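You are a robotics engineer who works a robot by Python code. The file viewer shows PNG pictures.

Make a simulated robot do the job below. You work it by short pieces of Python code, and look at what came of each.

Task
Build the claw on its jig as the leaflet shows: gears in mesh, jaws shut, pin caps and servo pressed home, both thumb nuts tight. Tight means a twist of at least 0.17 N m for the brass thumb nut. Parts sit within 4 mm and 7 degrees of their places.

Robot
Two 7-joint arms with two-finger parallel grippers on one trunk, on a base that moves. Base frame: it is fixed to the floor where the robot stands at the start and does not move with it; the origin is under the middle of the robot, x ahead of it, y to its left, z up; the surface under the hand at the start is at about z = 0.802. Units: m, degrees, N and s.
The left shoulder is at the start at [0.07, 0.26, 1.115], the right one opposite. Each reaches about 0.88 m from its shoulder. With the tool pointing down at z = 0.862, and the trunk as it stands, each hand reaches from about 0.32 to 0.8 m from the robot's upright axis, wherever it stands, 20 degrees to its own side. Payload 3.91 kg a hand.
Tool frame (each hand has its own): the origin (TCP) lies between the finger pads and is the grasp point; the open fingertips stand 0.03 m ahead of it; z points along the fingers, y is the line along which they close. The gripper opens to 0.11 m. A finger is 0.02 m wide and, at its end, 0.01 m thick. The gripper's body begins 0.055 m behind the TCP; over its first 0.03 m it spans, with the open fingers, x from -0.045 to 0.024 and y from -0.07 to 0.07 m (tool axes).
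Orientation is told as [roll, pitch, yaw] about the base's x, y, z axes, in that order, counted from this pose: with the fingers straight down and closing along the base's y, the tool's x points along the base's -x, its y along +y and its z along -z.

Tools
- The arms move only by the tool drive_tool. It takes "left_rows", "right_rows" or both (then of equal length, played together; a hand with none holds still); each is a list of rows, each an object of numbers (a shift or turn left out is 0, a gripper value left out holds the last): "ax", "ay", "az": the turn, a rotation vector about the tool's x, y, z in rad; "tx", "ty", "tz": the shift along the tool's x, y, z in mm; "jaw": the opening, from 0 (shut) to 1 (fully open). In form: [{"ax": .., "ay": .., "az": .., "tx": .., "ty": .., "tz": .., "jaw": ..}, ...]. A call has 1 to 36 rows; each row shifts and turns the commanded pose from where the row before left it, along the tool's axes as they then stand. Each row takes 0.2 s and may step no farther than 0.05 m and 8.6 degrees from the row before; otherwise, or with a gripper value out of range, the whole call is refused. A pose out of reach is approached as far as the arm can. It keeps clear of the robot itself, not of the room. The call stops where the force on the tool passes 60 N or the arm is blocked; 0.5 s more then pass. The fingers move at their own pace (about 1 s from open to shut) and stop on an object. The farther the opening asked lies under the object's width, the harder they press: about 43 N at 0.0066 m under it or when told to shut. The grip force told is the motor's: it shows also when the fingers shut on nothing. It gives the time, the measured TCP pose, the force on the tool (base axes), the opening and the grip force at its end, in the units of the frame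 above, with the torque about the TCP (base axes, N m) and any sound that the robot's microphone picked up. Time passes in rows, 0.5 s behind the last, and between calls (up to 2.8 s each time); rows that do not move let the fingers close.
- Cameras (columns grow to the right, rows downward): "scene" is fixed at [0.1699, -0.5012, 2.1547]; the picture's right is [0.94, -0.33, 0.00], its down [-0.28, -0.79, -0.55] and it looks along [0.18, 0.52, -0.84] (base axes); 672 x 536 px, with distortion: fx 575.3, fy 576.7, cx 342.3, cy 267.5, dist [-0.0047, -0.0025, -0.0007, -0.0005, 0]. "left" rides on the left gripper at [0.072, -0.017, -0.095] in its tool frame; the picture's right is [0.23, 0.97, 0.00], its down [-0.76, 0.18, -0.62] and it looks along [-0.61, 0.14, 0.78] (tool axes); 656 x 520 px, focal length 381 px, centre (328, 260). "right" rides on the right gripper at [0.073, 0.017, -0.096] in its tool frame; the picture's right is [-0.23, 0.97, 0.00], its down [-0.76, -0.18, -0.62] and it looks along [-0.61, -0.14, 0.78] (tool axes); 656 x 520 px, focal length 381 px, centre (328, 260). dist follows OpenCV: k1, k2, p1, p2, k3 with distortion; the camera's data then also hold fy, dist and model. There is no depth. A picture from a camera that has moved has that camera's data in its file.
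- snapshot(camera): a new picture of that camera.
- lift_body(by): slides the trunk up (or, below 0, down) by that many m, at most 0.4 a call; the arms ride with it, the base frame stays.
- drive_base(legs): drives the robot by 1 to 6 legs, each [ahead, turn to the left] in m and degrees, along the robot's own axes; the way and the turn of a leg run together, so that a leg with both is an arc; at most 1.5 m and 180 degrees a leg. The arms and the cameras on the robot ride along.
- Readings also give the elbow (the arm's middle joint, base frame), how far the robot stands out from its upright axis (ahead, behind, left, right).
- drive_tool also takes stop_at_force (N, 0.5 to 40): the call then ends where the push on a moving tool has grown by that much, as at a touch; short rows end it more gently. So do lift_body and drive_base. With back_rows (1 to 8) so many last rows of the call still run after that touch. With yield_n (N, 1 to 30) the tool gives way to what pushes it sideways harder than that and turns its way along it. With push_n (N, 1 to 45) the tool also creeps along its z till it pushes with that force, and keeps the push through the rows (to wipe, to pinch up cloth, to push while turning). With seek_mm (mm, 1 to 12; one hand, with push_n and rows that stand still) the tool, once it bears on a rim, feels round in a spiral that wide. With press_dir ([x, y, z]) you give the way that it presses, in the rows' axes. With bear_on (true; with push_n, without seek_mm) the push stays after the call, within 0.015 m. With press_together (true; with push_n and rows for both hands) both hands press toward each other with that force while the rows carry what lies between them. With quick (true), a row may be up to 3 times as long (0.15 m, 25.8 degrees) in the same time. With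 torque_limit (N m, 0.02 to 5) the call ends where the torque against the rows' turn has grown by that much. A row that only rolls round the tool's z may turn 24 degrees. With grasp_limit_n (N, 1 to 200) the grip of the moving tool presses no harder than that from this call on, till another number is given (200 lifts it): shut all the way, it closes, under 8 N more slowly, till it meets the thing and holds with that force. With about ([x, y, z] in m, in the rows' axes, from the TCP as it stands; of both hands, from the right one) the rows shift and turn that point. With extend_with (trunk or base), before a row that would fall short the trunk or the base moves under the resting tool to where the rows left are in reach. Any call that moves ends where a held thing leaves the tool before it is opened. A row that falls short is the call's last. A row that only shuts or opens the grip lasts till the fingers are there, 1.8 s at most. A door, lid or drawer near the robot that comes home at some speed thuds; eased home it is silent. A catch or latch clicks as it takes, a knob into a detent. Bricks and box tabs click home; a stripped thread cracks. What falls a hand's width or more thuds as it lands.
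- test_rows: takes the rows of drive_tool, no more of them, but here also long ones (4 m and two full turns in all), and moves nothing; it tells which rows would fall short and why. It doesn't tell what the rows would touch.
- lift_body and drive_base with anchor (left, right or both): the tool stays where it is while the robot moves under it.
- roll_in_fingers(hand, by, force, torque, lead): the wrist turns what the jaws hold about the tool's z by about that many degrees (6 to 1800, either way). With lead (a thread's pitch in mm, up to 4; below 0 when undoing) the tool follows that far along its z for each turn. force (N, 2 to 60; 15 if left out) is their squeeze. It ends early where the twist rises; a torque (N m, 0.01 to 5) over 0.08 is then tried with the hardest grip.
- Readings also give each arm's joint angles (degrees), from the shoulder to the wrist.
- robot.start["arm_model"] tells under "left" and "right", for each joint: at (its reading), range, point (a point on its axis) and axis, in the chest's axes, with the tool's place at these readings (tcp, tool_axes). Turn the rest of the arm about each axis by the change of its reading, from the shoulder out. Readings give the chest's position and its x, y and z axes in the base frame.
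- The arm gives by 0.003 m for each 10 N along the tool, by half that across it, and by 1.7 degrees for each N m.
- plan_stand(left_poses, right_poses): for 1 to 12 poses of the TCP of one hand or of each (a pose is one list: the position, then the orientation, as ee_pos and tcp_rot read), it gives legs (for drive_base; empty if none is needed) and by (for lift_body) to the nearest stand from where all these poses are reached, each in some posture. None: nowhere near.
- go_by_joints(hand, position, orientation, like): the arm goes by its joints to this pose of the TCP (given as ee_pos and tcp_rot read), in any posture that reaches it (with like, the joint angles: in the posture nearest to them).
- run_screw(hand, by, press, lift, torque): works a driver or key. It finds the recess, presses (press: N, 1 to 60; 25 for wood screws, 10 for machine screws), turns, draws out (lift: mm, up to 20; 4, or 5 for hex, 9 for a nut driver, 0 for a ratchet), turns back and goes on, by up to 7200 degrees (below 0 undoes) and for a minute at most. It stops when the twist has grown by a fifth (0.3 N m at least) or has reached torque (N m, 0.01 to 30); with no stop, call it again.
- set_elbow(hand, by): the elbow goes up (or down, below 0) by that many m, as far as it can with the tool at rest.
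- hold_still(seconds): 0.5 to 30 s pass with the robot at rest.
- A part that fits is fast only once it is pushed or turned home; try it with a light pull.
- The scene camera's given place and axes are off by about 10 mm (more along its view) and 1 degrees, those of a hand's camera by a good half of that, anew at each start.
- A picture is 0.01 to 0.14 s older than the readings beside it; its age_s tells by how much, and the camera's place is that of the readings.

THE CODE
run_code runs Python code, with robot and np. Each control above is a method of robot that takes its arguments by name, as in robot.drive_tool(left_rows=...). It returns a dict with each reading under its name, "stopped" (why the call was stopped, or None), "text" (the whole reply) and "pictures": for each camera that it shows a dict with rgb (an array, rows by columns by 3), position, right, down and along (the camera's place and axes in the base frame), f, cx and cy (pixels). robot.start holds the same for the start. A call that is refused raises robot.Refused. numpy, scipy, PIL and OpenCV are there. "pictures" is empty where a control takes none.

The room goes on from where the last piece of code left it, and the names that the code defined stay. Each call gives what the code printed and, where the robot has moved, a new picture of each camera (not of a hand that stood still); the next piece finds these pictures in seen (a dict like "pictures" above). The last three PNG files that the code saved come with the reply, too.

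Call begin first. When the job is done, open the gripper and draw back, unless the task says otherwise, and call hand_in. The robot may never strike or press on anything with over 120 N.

Request:
begin()

```text
The code runs in /workdir/runs/start0.
clock: 0.0
left_ee_pos: [0.3942, 0.4957, 1.1503]
left_tcp_rot: [-0.1, -0.1, 0.2]
left_wrist_force: [0.2, -0.2, 0.7]
left_torque: [0.01, -0.01, 0.01]
left_width: 0.11
left_finger_force: 0.2
left_joint angles: [-6.5, 142.9, 8.4, 103.2, -71.3, 50.0, 119.4]
left_elbow: [0.1334, 0.4857, 1.4144]
right_ee_pos: [0.3155, 0.0159, 1.1261]
right_tcp_rot: [0.0, 0.0, 0.0]
right_wrist_force: [0.3, 0.2, 0.5]
right_torque: [-0.03, 0.0, -0.01]
right_width: 0.11
right_finger_force: 0.1
right_joint angles: [134.2, 0.8, -80.0, 112.5, -78.4, 44.0, -149.5]
right_elbow: [0.3359, -0.2335, 1.382]
trunk travel left (down, up): [-0.625, 0.315]
robot x, y, heading: [-0.0, 0.0, 0.0]
stands out: [0.446, 0.284, 0.566, 0.323]
chest position: [-0.0, 0.001, 1.115]
chest axes: [[1.0, 0.0, -0.0001], [0.0, 1.0, -0.0002], [0.0001, 0.0002, 1.0]]
at 0 s; pictures: scene, right, left
```

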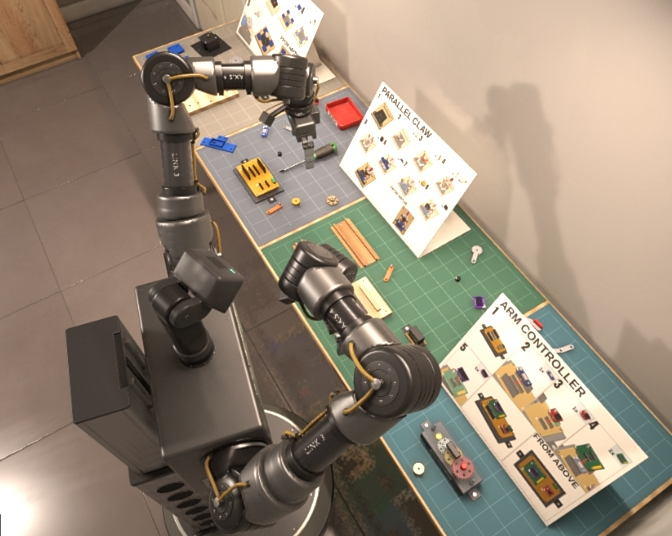

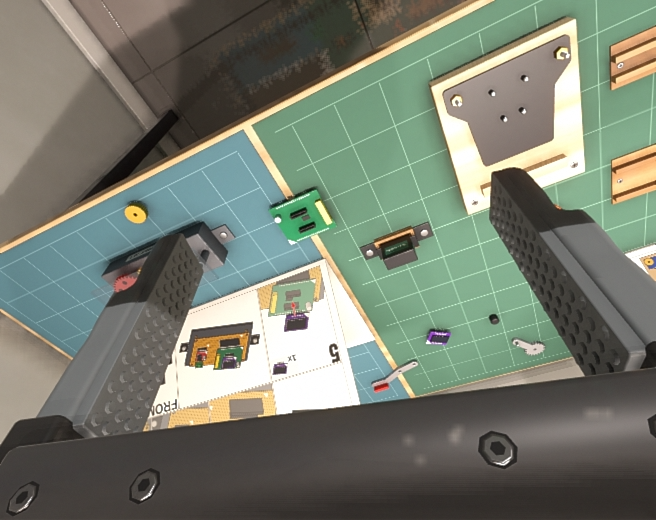

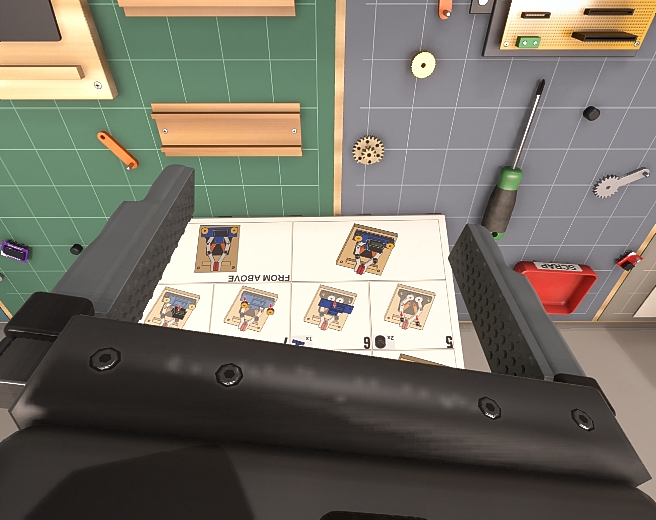

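```python
import cv2, json
from PIL import Image
print(robot.start.keys())
for k,v in robot.start['pictures'].items():
    print(k,{a:(b if a!='rgb' else b.shape) for a,b in v.items()})
print(robot.start['arm_model'])
def save(rgb,name,box=None,s=3):
    im=Image.fromarray(np.asarray(rgb).astype(np.uint8))
    if box: im=im.crop(box)
    im=im.resize((int(im.width*s),int(im.height*s)),Image.LANCZOS)
    im.save(name)
save(robot.start['pictures']['scene']['rgb'],'a.png',(120,0,520,340),3)
save(robot.start['pictures']['scene']['rgb'],'b.png',(320,70,490,270),6)
```

```text
dict_keys(['stopped', 'text', 'clock', 'left_ee_pos', 'left_tcp_rot', 'left_wrist_force', 'left_torque', 'left_width', 'left_finger_force', 'left_joint angles', 'left_elbow', 'right_ee_pos', 'right_tcp_rot', 'right_wrist_force', 'right_torque', 'right_width', 'right_finger_force', 'right_joint angles', 'right_elbow', 'trunk travel left (down, up)', 'robot x, y, heading', 'stands out', 'chest position', 'chest axes', 'pictures', 'arm_model'])
scene {'position': array([ 0.1699, -0.5012,  2.1547]), 'right': array([ 0.9444, -0.3289,  0.    ]), 'down': array([-0.2752, -0.7901, -0.5477]), 'along': array([ 0.1801,  0.5172, -0.8367]), 'f': 575.3, 'cx': 342.3, 'cy': 267.5, 'fy': 576.7, 'dist': array([-0.0047, -0.0025, -0.0007, -0.0005,  0.    ]), 'model': 'radial', 'age_s': 0.102, 'rgb': (536, 672, 3)}
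right {'position': array([0.2433, 0.0334, 1.2205]), 'right': array([ 2.258e-01,  9.742e-01, -6.000e-04]), 'down': array([ 0.762 , -0.1762,  0.6231]), 'along': array([ 0.607 , -0.1411, -0.7821]), 'f': 380.9, 'cx': 328.0, 'cy': 260.0, 'age_s': 0.111, 'rgb': (520, 656, 3)}
left {'position': array([0.3225, 0.4774, 1.2452]), 'right': array([-2.283e-01,  9.736e-01, -2.000e-04]), 'down': array([0.7611, 0.1787, 0.6235]), 'along': array([ 0.6071,  0.1422, -0.7818]), 'f': 380.9, 'cx': 328.0, 'cy': 260.0, 'age_s': 0.084, 'rgb': (520, 656, 3)}
{'left': {'at': [-6.55, 142.92, 8.4, 103.21, -71.31, 49.97, 119.4], 'range': [[-66.0, 170.0], [-23.0, 147.0], [-147.0, 147.0], [2.0, 144.0], [-84.0, 84.0], [-115.0, 115.0], [-172.0, 172.0]], 'point': [[0.0699, 0.1876, 0.0001], [0.0699, 0.2599, 0.0001], [0.0802, 0.3283, 0.0901], [0.135, 0.4844, 0.2993], [0.3643, 0.4435, 0.2753], [0.3935, 0.4952, 0.2255], [0.3935, 0.4952, 0.1705]], 'axis': [[0.0, -1.0, -0.0002], [0.9935, 0.0, -0.1139], [-0.0908, -0.6028, -0.7927], [0.0772, 0.7894, -0.609], [-0.3154, -0.5602, -0.766], [-0.8712, 0.4909, -0.0002], [-0.0004, -0.0003, 1.0]], 'slides': [False, False, False, False, False, False, False], 'tcp': [0.3935, 0.4953, 0.0355], 'tool_axes': [[-1.0, -0.0001, -0.0004], [-0.0001, 1.0, 0.0003], [0.0004, 0.0003, -1.0]]}, 'right': {'at': [134.24, 0.77, -80.05, 112.54, -78.37, 44.04, -149.48], 'range': [[-66.0, 170.0], [-23.0, 147.0], [-147.0, 147.0], [2.0, 144.0], [-84.0, 84.0], [-115.0, 115.0], [-172.0, 172.0]], 'point': [[0.0699, -0.188, 0.0], [0.0699, -0.2604, 0.0], [0.1512, -0.2619, 0.0792], [0.3375, -0.235, 0.2682], [0.2691, -0.0114, 0.2563], [0.3156, 0.0161, 0.2005], [0.3156, 0.0161, 0.1455]], 'axis': [[0.0, -1.0, -0.0002], [0.6977, 0.0001, -0.7163], [0.7163, -0.0137, 0.6977], [-0.6889, -0.173, 0.7039], [0.619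, 0.3648, 0.6955], [-0.5082, 0.8612, 0.0006], [0.0001, 0.0007, -1.0]], 'slides': [False, False, False, False, False, False, False], 'tcp': [0.3156, 0.0162, 0.0105], 'tool_axes': [[-1.0, -0.0006, -0.0001], [-0.0006, 1.0, 0.0007], [0.0001, 0.0007, -1.0]]}}
at 0 s; pictures: a.png, b.png
```

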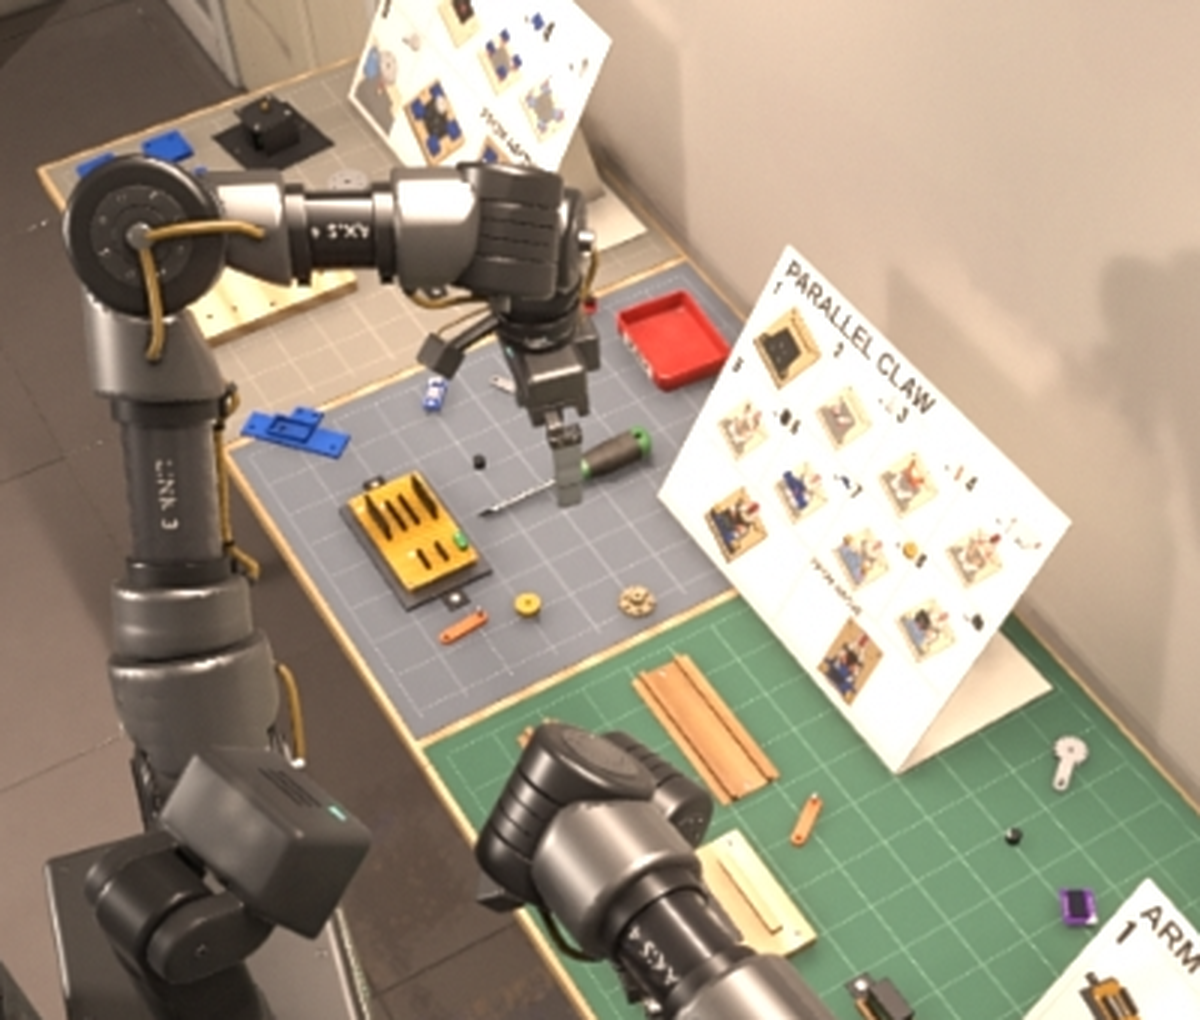

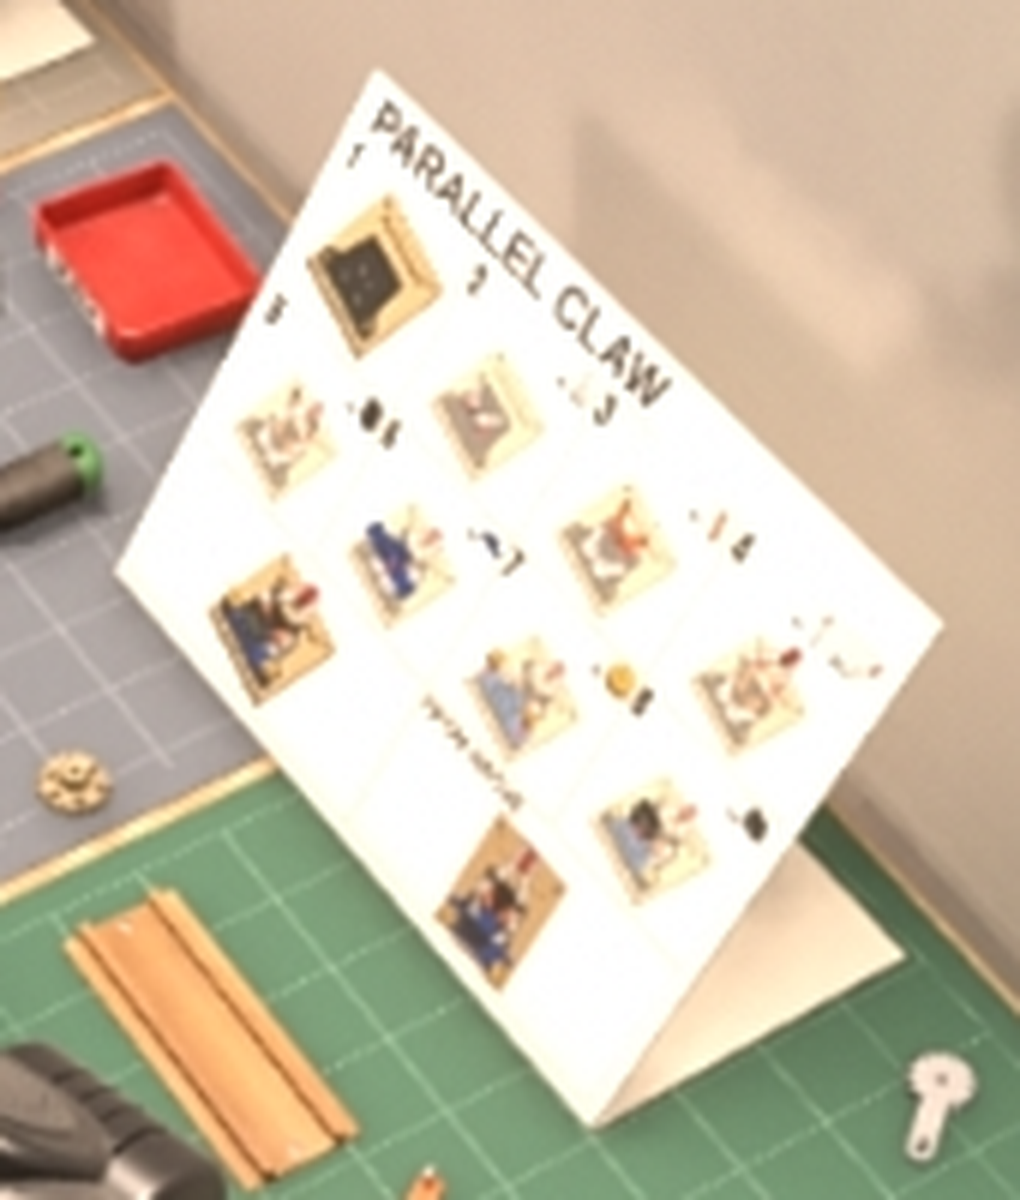

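```python
from scipy.spatial.transform import Rotation as Rot
R0=np.diag([-1.,1,-1])
def rpy2R(rpy): return Rot.from_euler('xyz',rpy,degrees=True).as_matrix()@R0
def R2rpy(R): return Rot.from_matrix(R@R0.T).as_euler('xyz',degrees=True)
def ray(c,u,v):
    x=(u-c['cx'])/c['f']; y=(v-c['cy'])/c.get('fy',c['f'])
    if 'dist' in c and c['dist'] is not None:
        p=cv2.undistortPoints(np.array([[[x,y]]],float),np.eye(3),np.array(c['dist']))[0,0]; x,y=p
    d=np.array(c['along'])+x*np.array(c['right'])+y*np.array(c['down'])
    return np.array(c['position']),d/np.linalg.norm(d)
def px2plane(c,u,v,z=0.802):
    o,d=ray(c,u,v); return o+d*(z-o[2])/d[2]
def proj(c,P):
    P=np.asarray(P,float); q=P-np.array(c['position'])
    zz=q@np.array(c['along']); x=q@np.array(c['right'])/zz; y=q@np.array(c['down'])/zz
    if 'dist' in c and c['dist'] is not None:
        k1,k2,p1,p2,k3=c['dist']; r2=x*x+y*y; s=1+k1*r2+k2*r2*r2+k3*r2**3
        x,y=x*s+2*p1*x*y+p2*(r2+2*x*x), y*s+p1*(r2+2*y*y)+2*p2*x*y
    return np.stack([c['cx']+c['f']*x,c['cy']+c.get('fy',c['f'])*y],-1)
def ortho(c,x0,x1,y0,y1,z=0.802,res=0.001,grid=0.05,name=None):
    # top view: up = +x, left = +y
    xs=np.arange(x1,x0,-res); ys=np.arange(y1,y0,-res)
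    X,Y=np.meshgrid(xs,ys,indexing='ij'); P=np.stack([X,Y,np.full_like(X,z)],-1)
    uv=proj(c,P).astype(np.float32)
    im=cv2.remap(np.asarray(c['rgb']).astype(np.uint8),uv[...,0],uv[...,1],cv2.INTER_CUBIC)
    im=np.ascontiguousarray(im)
    if grid:
        for gx in np.arange(np.ceil(x0/grid)*grid,x1,grid):
            r=int(round((x1-gx)/res)); cv2.line(im,(0,r),(12,r),(255,0,0),1); cv2.putText(im,'%.3f'%gx,(14,r+4),0,0.4,(255,0,0),1)
            for gy in np.arange(np.ceil(y0/grid)*grid,y1,grid):
                q=int(round((y1-gy)/res)); cv2.drawMarker(im,(q,r),(255,0,0),cv2.MARKER_CROSS,5,1)
        for gy in np.arange(np.ceil(y0/grid)*grid,y1,grid):
            q=int(round((y1-gy)/res)); cv2.line(im,(q,0),(q,12),(255,0,0),1); cv2.putText(im,'%.3f'%gy,(q-18,26),0,0.4,(255,0,0),1)
    if name: Image.fromarray(im).save(name)
    return im
S0=robot.start['pictures']
ortho(S0['scene'],0.2,1.0,-0.7,1.5,res=0.0014,grid=0.1,name='a.png')
for p in [(339,166),(419,257),(383,82),(477,174)]:
    print(p,px2plane(S0['scene'],*p))
print(px2plane(S0['left'],445,215),px2plane(S0['left'],193,218))
ortho(S0['left'],0.25,0.95,0.0,1.0,res=0.001,name='b.png');
ortho(S0['right'],0.2,0.95,-0.6,0.4,res=0.001,name='c.png');
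```

```text
(339, 166) [0.57758245 0.70127475 0.802     ]
(419, 257) [0.67883993 0.29680246 0.802     ]
(383, 82) [0.85693333 1.0306698  0.802     ]
(477, 174) [0.97651162 0.5265825  0.802     ]
[0.55409579 0.69505504 0.802     ] [0.63730318 0.36141411 0.802     ]
at 0 s; pictures: a.png, b.png, c.png
```

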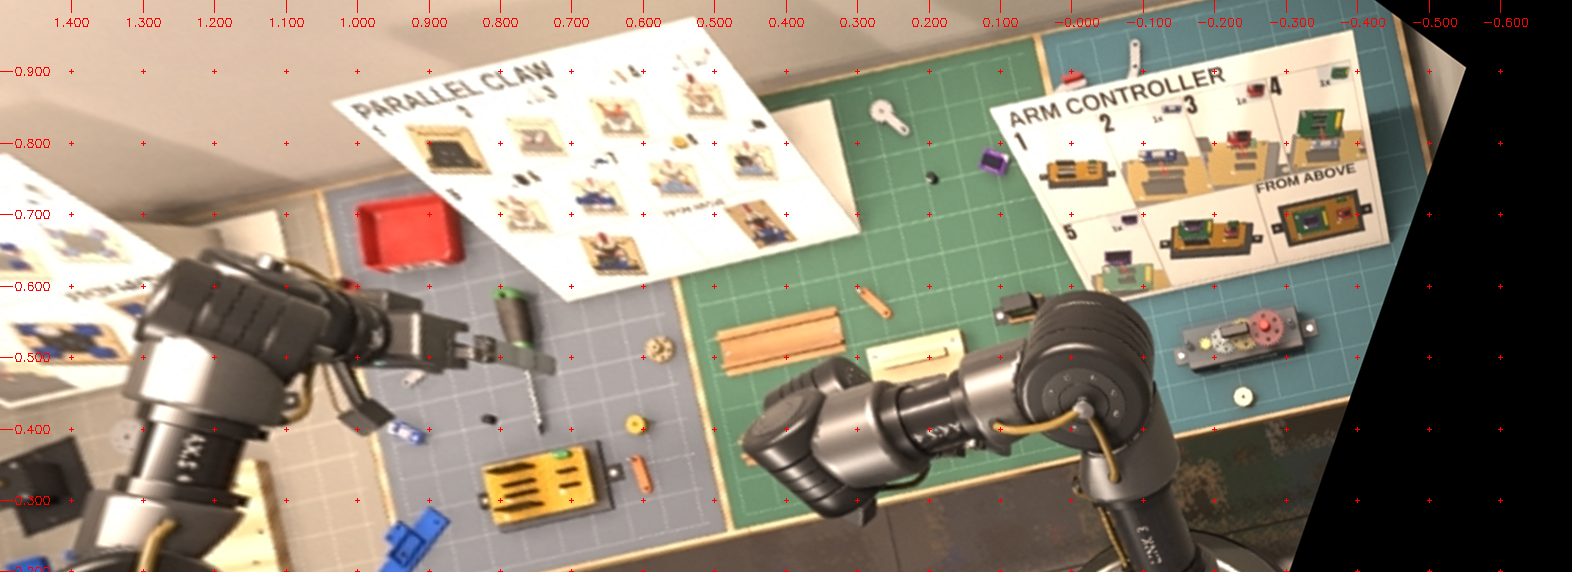

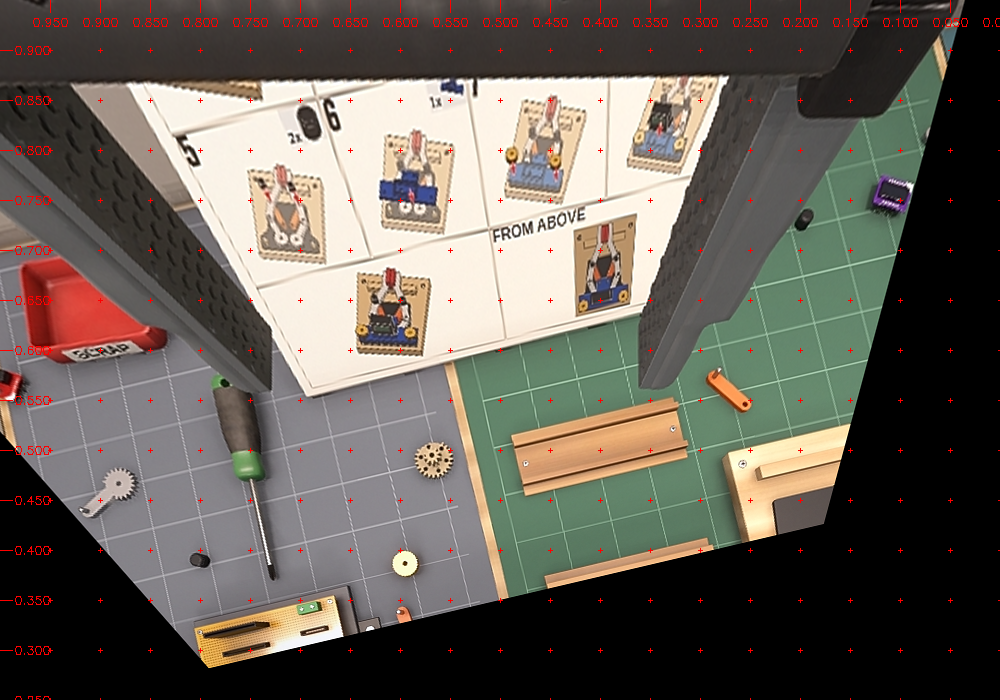

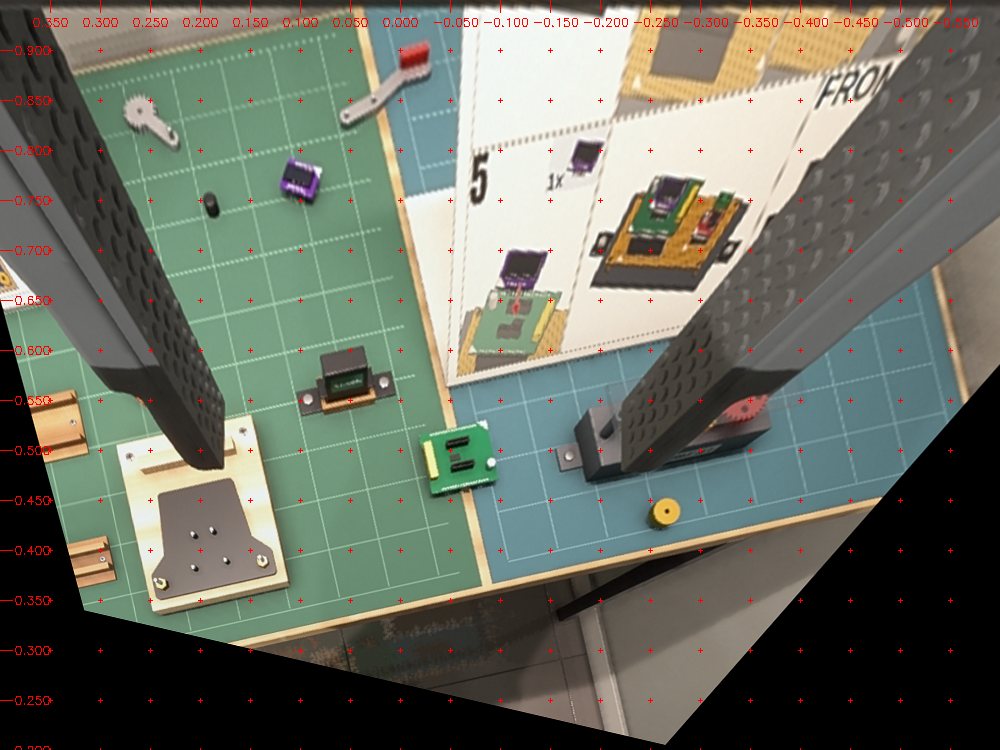

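```python
ST={'r':robot.start}
def upd(r):
    ST['r']=r; return r
def pose(h):
    r=ST['r']; return np.array(r[h+'_ee_pos'],float), rpy2R(r[h+'_tcp_rot'])
def brief(h=None):
    r=ST['r']
    for k in ([h] if h else ['left','right']):
        print(k,np.round(r[k+'_ee_pos'],4),np.round(r[k+'_tcp_rot'],1),'F',r[k+'_wrist_force'],'T',r[k+'_torque'],'w',r[k+'_width'],'g',r[k+'_finger_force'],'J',r[k+'_joint angles'])
    if r['stopped']: print('STOPPED',r['stopped'])
def mkrows(p0,Ra,p1,Rb,step=0.03,astep=7.0,jaw=None,n=None,ease=False):
    rv=Rot.from_matrix(Ra.T@Rb).as_rotvec(); d=np.array(p1)-p0
    if n is None: n=int(max(1,np.ceil(np.linalg.norm(d)/step),np.ceil(np.degrees(np.linalg.norm(rv))/astep)))
    s=np.linspace(0,1,n+1)
    rows=[]
    for i in range(n):
        Ri=Ra@Rot.from_rotvec(rv*s[i]).as_matrix(); ds=s[i+1]-s[i]
        t=Ri.T@d*ds*1000; a=rv*ds
        row=dict(tx=float(t[0]),ty=float(t[1]),tz=float(t[2]),ax=float(a[0]),ay=float(a[1]),az=float(a[2]))
        if jaw is not None: row['jaw']=float(jaw)
        rows.append(row)
    return rows
def drive(h,rows,**kw):
    return upd(robot.drive_tool(**{h+'_rows':rows},**kw))
def test(h,p,R=None):
    p0,Ra=pose(h); R=Ra if R is None else R
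    if np.shape(R)==(3,): R=rpy2R(R)
    rows=mkrows(p0,Ra,p,R,step=0.04,astep=8)
    if len(rows)>36: rows=mkrows(p0,Ra,p,R,n=36)
    r=robot.test_rows(**{h+'_rows':rows}); return r['text']
def move(h,p=None,R=None,step=0.03,astep=7.0,jaw=None,verbose=True,**kw):
    p0,Ra=pose(h); p=p0 if p is None else np.array(p,float); R=Ra if R is None else R
    if np.shape(R)==(3,): R=rpy2R(R)
    rows=mkrows(p0,Ra,p,R,step,astep,jaw)
    for i in range(0,len(rows),36):
        r=drive(h,rows[i:i+36],**kw)
        if r['stopped']: break
    if verbose: brief(h)
    return r
def snap(cam):
    r=robot.snapshot(camera=cam); return r['pictures'][cam]
CAMT={'left':np.array([0.072,-0.017,-0.095]),'right':np.array([0.073,0.017,-0.096])}
CAMR={}
for h in ['left','right']:
    p,R=pose(h); c=S0[h]
    CAMT[h]=R.T@(c['position']-p); CAMR[h]=R.T@np.array([c['right'],c['down'],c['along']]).T
    print(h,CAMT[h],CAMR[h])
b0=np.array([0.556,0.695,0.802]); ein=np.array([np.cos(np.radians(13.5)),np.sin(np.radians(13.5)),0]); el=np.array([-ein[1],ein[0],0])
b0s=px2plane(S0['scene'],339,166)
o,d=ray(S0['scene'],383,82); t=((b0s-o)@el)/(d@el); P=o+d*t; print(P,(P-b0s)@ein,P[2]-0.802)
b1s=px2plane(S0['scene'],419,257)
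o,d=ray(S0['scene'],477,174); t=((b1s-o)@el)/(d@el); P=o+d*t; print(P,(P-b1s)@ein,P[2]-0.802)
print(robot.start['text'])
print(test('left',[0.40,0.45,1.10],[0,-30,13]))
```

```text
left [ 0.0715977  -0.01821543 -0.09499346] [[ 0.22490012 -0.76280619 -0.60622725]
 [ 0.97438916  0.17495602  0.14144609]
 [-0.00189316 -0.6224759   0.78261358]]
right [ 0.0722  0.0175 -0.0944] [[-2.258e-01 -7.620e-01 -6.070e-01]
 [ 9.742e-01 -1.762e-01 -1.411e-01]
 [ 6.000e-04 -6.231e-01  7.821e-01]]
[0.72508389 0.73668672 1.06159838] 0.15169272667967632 0.25959837915221207
[0.82341954 0.33151296 1.05873776] 0.14868786488931343 0.25673775881951455
clock: 0.0
left_ee_pos: [0.3942, 0.4957, 1.1503]
left_tcp_rot: [-0.1, -0.1, 0.2]
left_wrist_force: [0.2, -0.2, 0.7]
left_torque: [0.01, -0.01, 0.01]
left_width: 0.11
left_finger_force: 0.2
left_joint angles: [-6.5, 142.9, 8.4, 103.2, -71.3, 50.0, 119.4]
left_elbow: [0.1334, 0.4857, 1.4144]
right_ee_pos: [0.3155, 0.0159, 1.1261]
right_tcp_rot: [0.0, 0.0, 0.0]
right_wrist_force: [0.3, 0.2, 0.5]
right_torque: [-0.03, 0.0, -0.01]
right_width: 0.11
right_finger_force: 0.1
right_joint angles: [134.2, 0.8, -80.0, 112.5, -78.4, 44.0, -149.5]
right_elbow: [0.3359, -0.2335, 1.382]
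trunk travel left (down, up): [-0.625, 0.315]
robot x, y, heading: [-0.0, 0.0, 0.0]
stands out: [0.446, 0.284, 0.566, 0.323]
chest position: [-0.0, 0.001, 1.115]
chest axes: [[1.0, 0.0, -0.0001], [0.0, 1.0, -0.0002], [0.0001, 0.0002, 1.0]]
every row is in reach
at 0 s; pictures: scene
```

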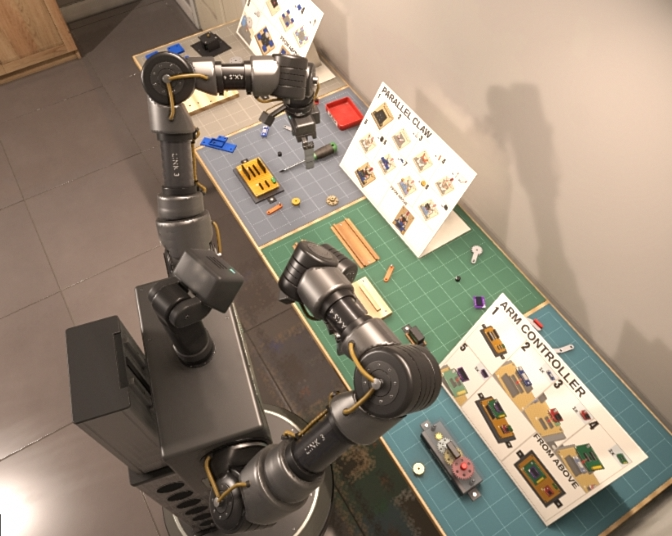

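```python
def lookpose(h,P,rpy,dist,uv=(328,170)):
    R=rpy2R(rpy); d=np.array([(uv[0]-328)/380.9,(uv[1]-260)/380.9,1]); d/=np.linalg.norm(d)
    dw=R@CAMR[h]@d
    return np.array(P)-dw*dist-R@CAMT[h],R
eup=ein*0.5+np.array([0,0,0.866]); er=-el; nl=np.cross(er,eup)
def leaf(u,v): return b0+er*u+eup*v   # u right, v up
def leafimg(c,u0,u1,v0,v1,res,name):
    U,V=np.meshgrid(np.arange(u0,u1,res),np.arange(v1,v0,-res))
    P=b0+U[...,None]*er+V[...,None]*eup; uv=proj(c,P).astype(np.float32)
    im=cv2.remap(np.asarray(c['rgb']).astype(np.uint8),uv[...,0],uv[...,1],cv2.INTER_LANCZOS4)
    if name: Image.fromarray(im).save(name)
    return im
p,R=lookpose('left',leaf(0.21,0.15),[0,-32,13.5],0.36); print(p)
print(test('left',p,R))
```

```text
[0.49896733 0.44800412 1.08642024]
every row is in reach
at 0 s; pictures: scene
```

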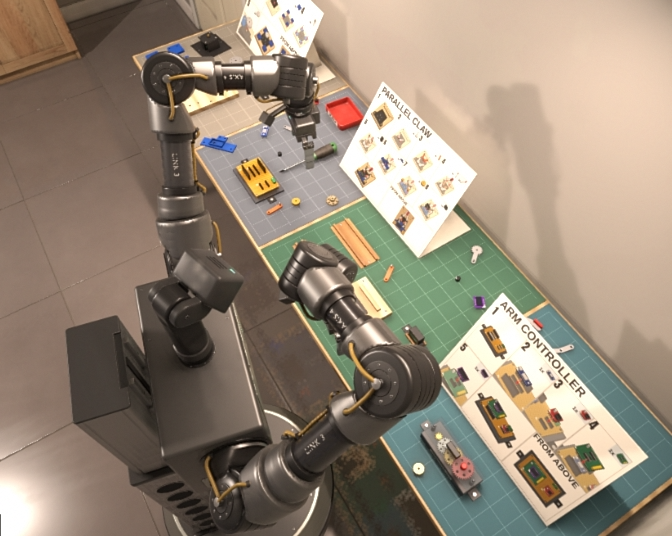

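```python
r=move('left',p,R)
c=snap('left'); L0=c
leafimg(c,-0.03,0.45,-0.03,0.33,0.0004,'a.png');
```

```text
left [0.499  0.4469 1.087 ] [  0.  -32.   13.6] F [-0.1, 0.1, 0.6] T [-0.02, 0.01, 0.01] w 0.11 g 0.1 J [-14.2, 133.0, 20.9, 120.8, -54.2, 5.8, 160.0]
at 2 s; pictures: scene, left, a.png
```

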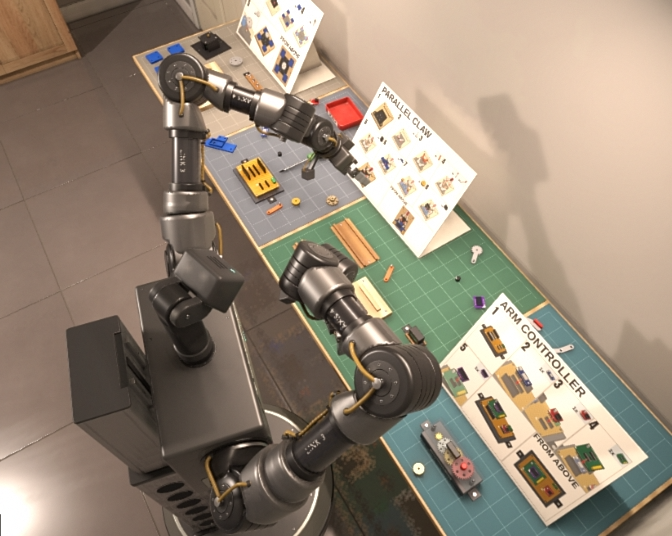

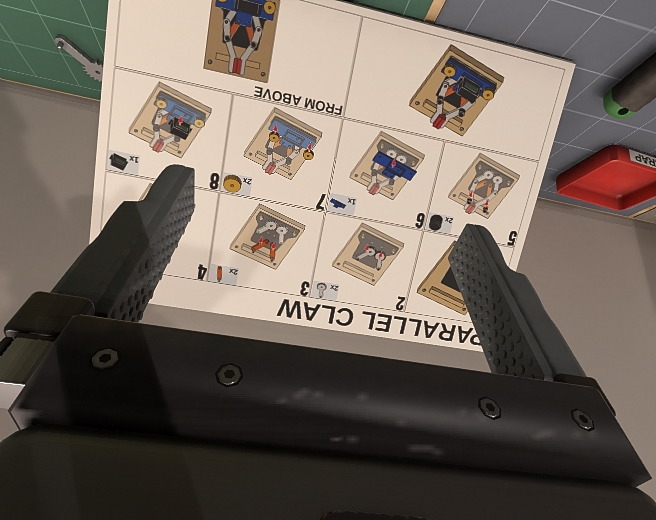

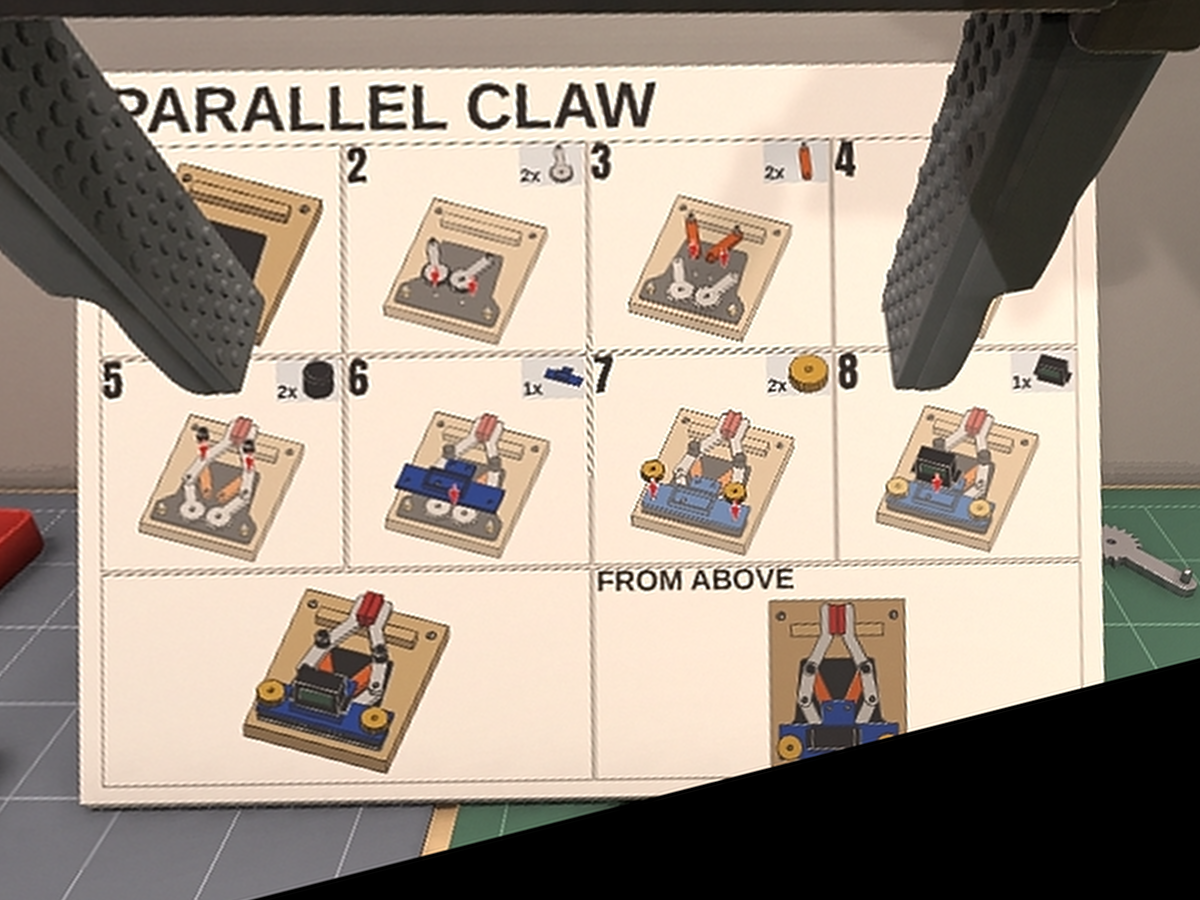

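```python
def tips(p,R,w=0.11):
    return [p+R@np.array([sx*0.01,sy*(w/2+0.01),0.03]) for sx in(-1,1) for sy in (-1,1)]
def leafclear(p,R):
    pts=tips(p,R)+[p+R@np.array([x,y,-0.055]) for x in(-0.045,0.024) for y in(-.07,.07)]
    return min((q-b0)@nl for q in pts), min(q[2] for q in pts)
print(nl)
LP={}
def panel(k,u,v,name,dist=0.18,rpy=[0,-32,13.5],hw=0.055):
    p,R=lookpose('left',leaf(u,v),rpy,dist,(328,190))
    cl=leafclear(p,R); print(k,p,cl)
    assert cl[0]>0.02 and cl[1]>0.85
    t=test('left',p,R)
    if 'every row' not in t: print(t); return
    move('left',p,R)
    c=snap('left'); LP[k]=c
    leafimg(c,u-hw,u+hw,v-0.045,v+0.055,0.0001,name)
panel(2,0.156,0.223,'a.png')
panel(3,0.254,0.223,'b.png')
panel(4,0.352,0.223,'c.png')
```

```text
[-0.84207235 -0.20216369  0.5       ]
2 [0.65922693 0.55818424 1.04345047] (np.float64(0.03027734387624008), np.float64(1.0127098379626602))
left [0.66   0.5597 1.0418] [ -0.1 -31.9  13.5] F [0.3, 0.6, -0.3] T [0.0, -0.02, -0.01] w 0.11 g 0.1 J [-42.6, 137.5, 21.4, 75.9, -39.6, 18.1, 137.9]
3 [0.68210458 0.46289199 1.04345047] (np.float64(0.03027734387624012), np.float64(1.0127098379626602))
left [0.6808 0.4589 1.043 ] [  0.1 -32.   13.3] F [0.0, -0.7, 0.4] T [0.02, 0.02, 0.0] w 0.11 g 0.0 J [-47.2, 142.2, 35.2, 81.2, -48.8, 10.4, 145.8]
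4 [0.70498222 0.36759974 1.04345047] (np.float64(0.030277343876240106), np.float64(1.0127098379626602))
left [0.7036 0.3681 1.0432] [  0.  -32.   13.4] F [-0.4, 0.0, -0.1] T [-0.01, 0.03, 0.01] w 0.11 g 0.0 J [-57.4, 146.9, 57.1, 77.8, -63.8, 2.7, 147.6]
at 6 s; pictures: scene, left, a.png, b.png, c.png
```

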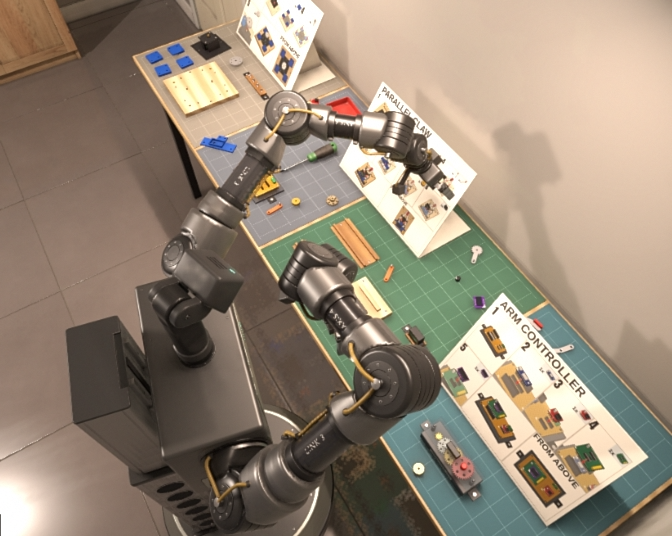

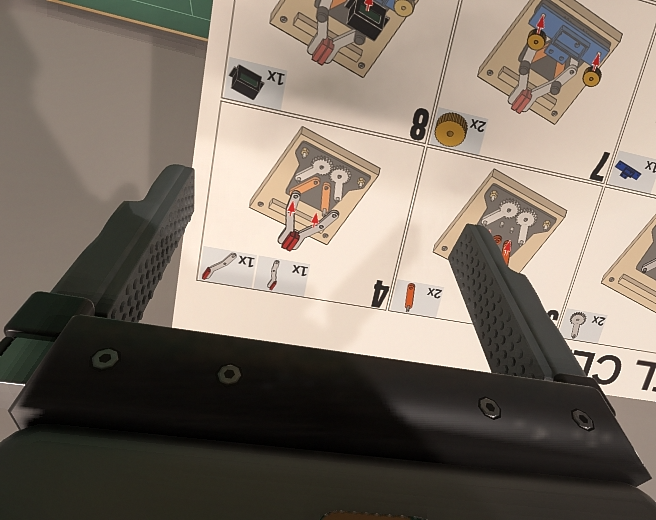

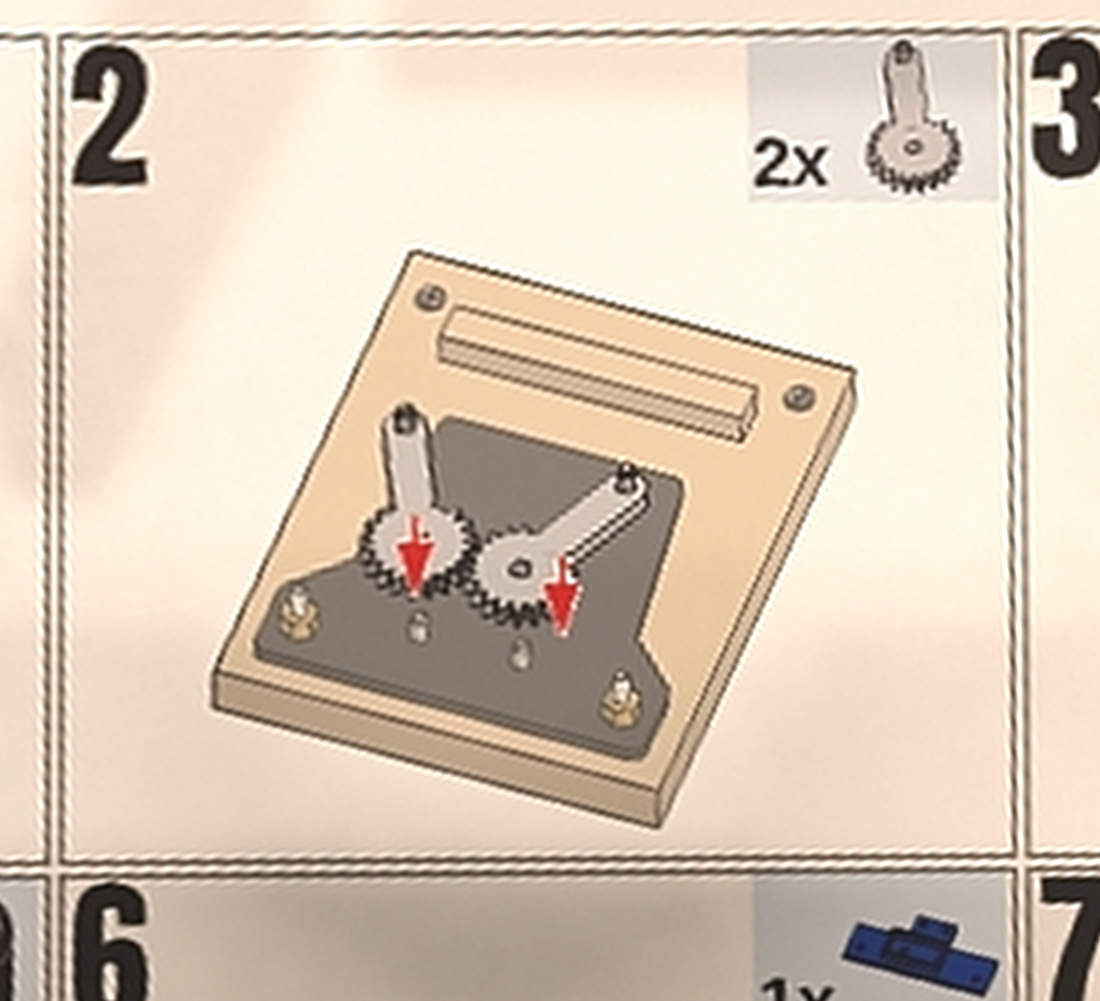

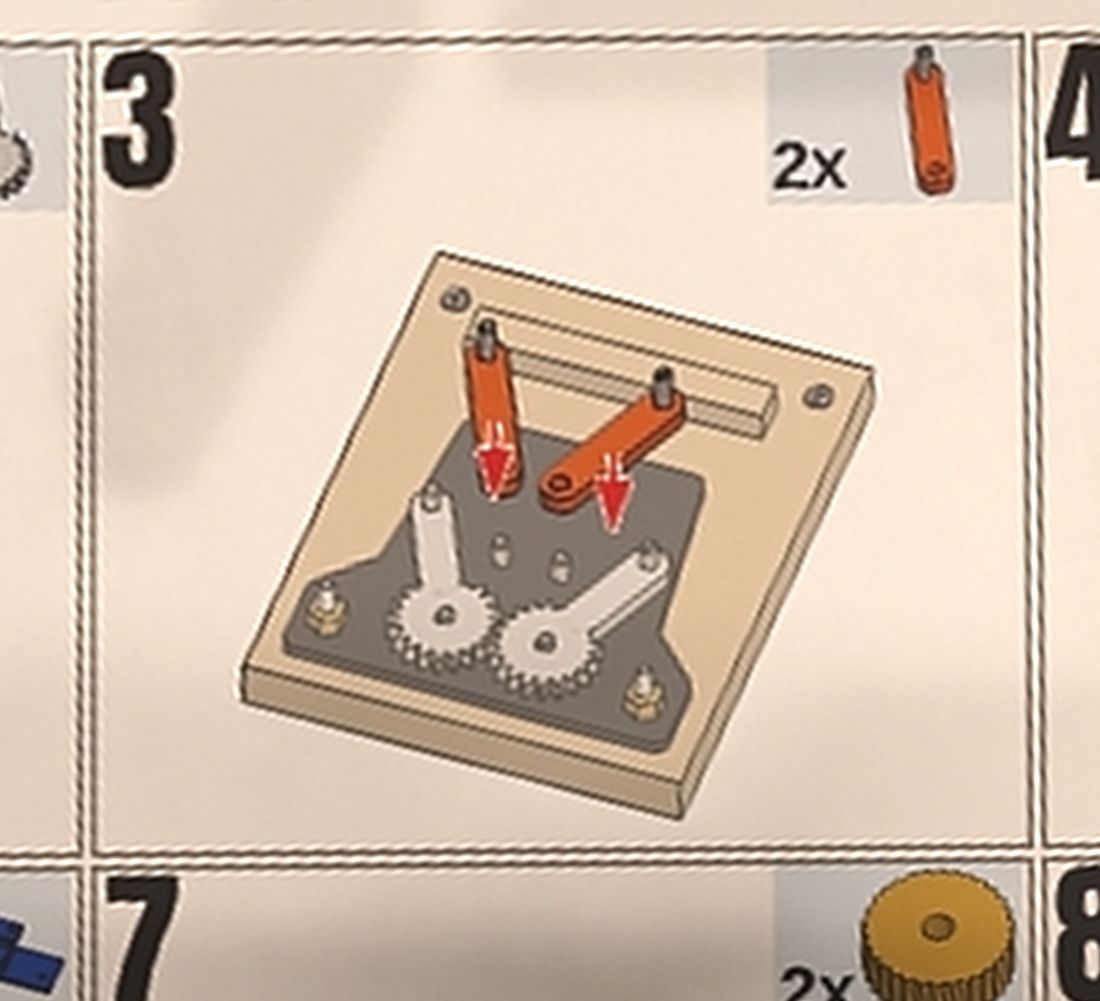

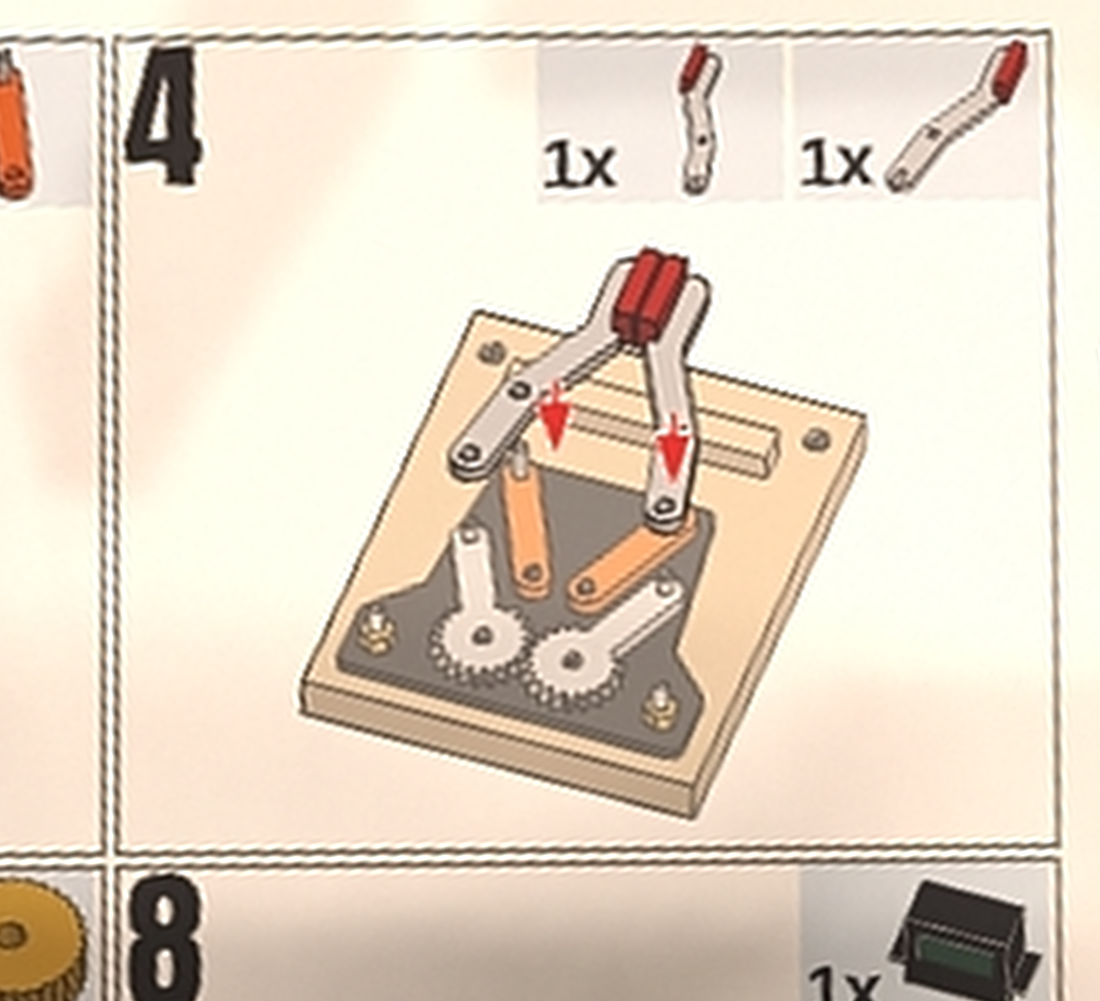

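```python
panel(8,0.345,0.138,'a.png')
panel(7,0.254,0.138,'b.png')
panel(6,0.156,0.138,'c.png')
```

```text
8 [0.66202239 0.3644849  0.96984047] (np.float64(0.030277343876239975), np.float64(0.93909983796266))
left [0.6637 0.3642 0.9714] [ -0.2 -32.1  13.5] F [0.1, -0.9, -0.4] T [0.02, 0.01, -0.03] w 0.11 g 0.0 J [-61.9, 140.8, 57.8, 93.0, -61.6, -8.4, 155.3]
7 [0.64077886 0.45297056 0.96984047] (np.float64(0.03027734387624008), np.float64(0.93909983796266))
left [0.6408 0.4555 0.9694] [  0.  -32.   13.4] F [-0.6, -0.6, 0.4] T [0.0, 0.02, 0.0] w 0.11 g 0.1 J [-58.4, 129.7, 53.6, 93.1, -58.6, -6.8, 144.0]
6 [0.61790121 0.54826282 0.96984047] (np.float64(0.030277343876239975), np.float64(0.93909983796266))
left [0.6157 0.5467 0.9707] [  0.  -32.   13.4] F [0.3, 0.1, 0.2] T [-0.04, -0.01, 0.0] w 0.11 g 0.1 J [-52.4, 121.2, 45.6, 88.8, -54.5, -2.0, 131.5]
at 10 s; pictures: scene, left, a.png, b.png, c.png
```

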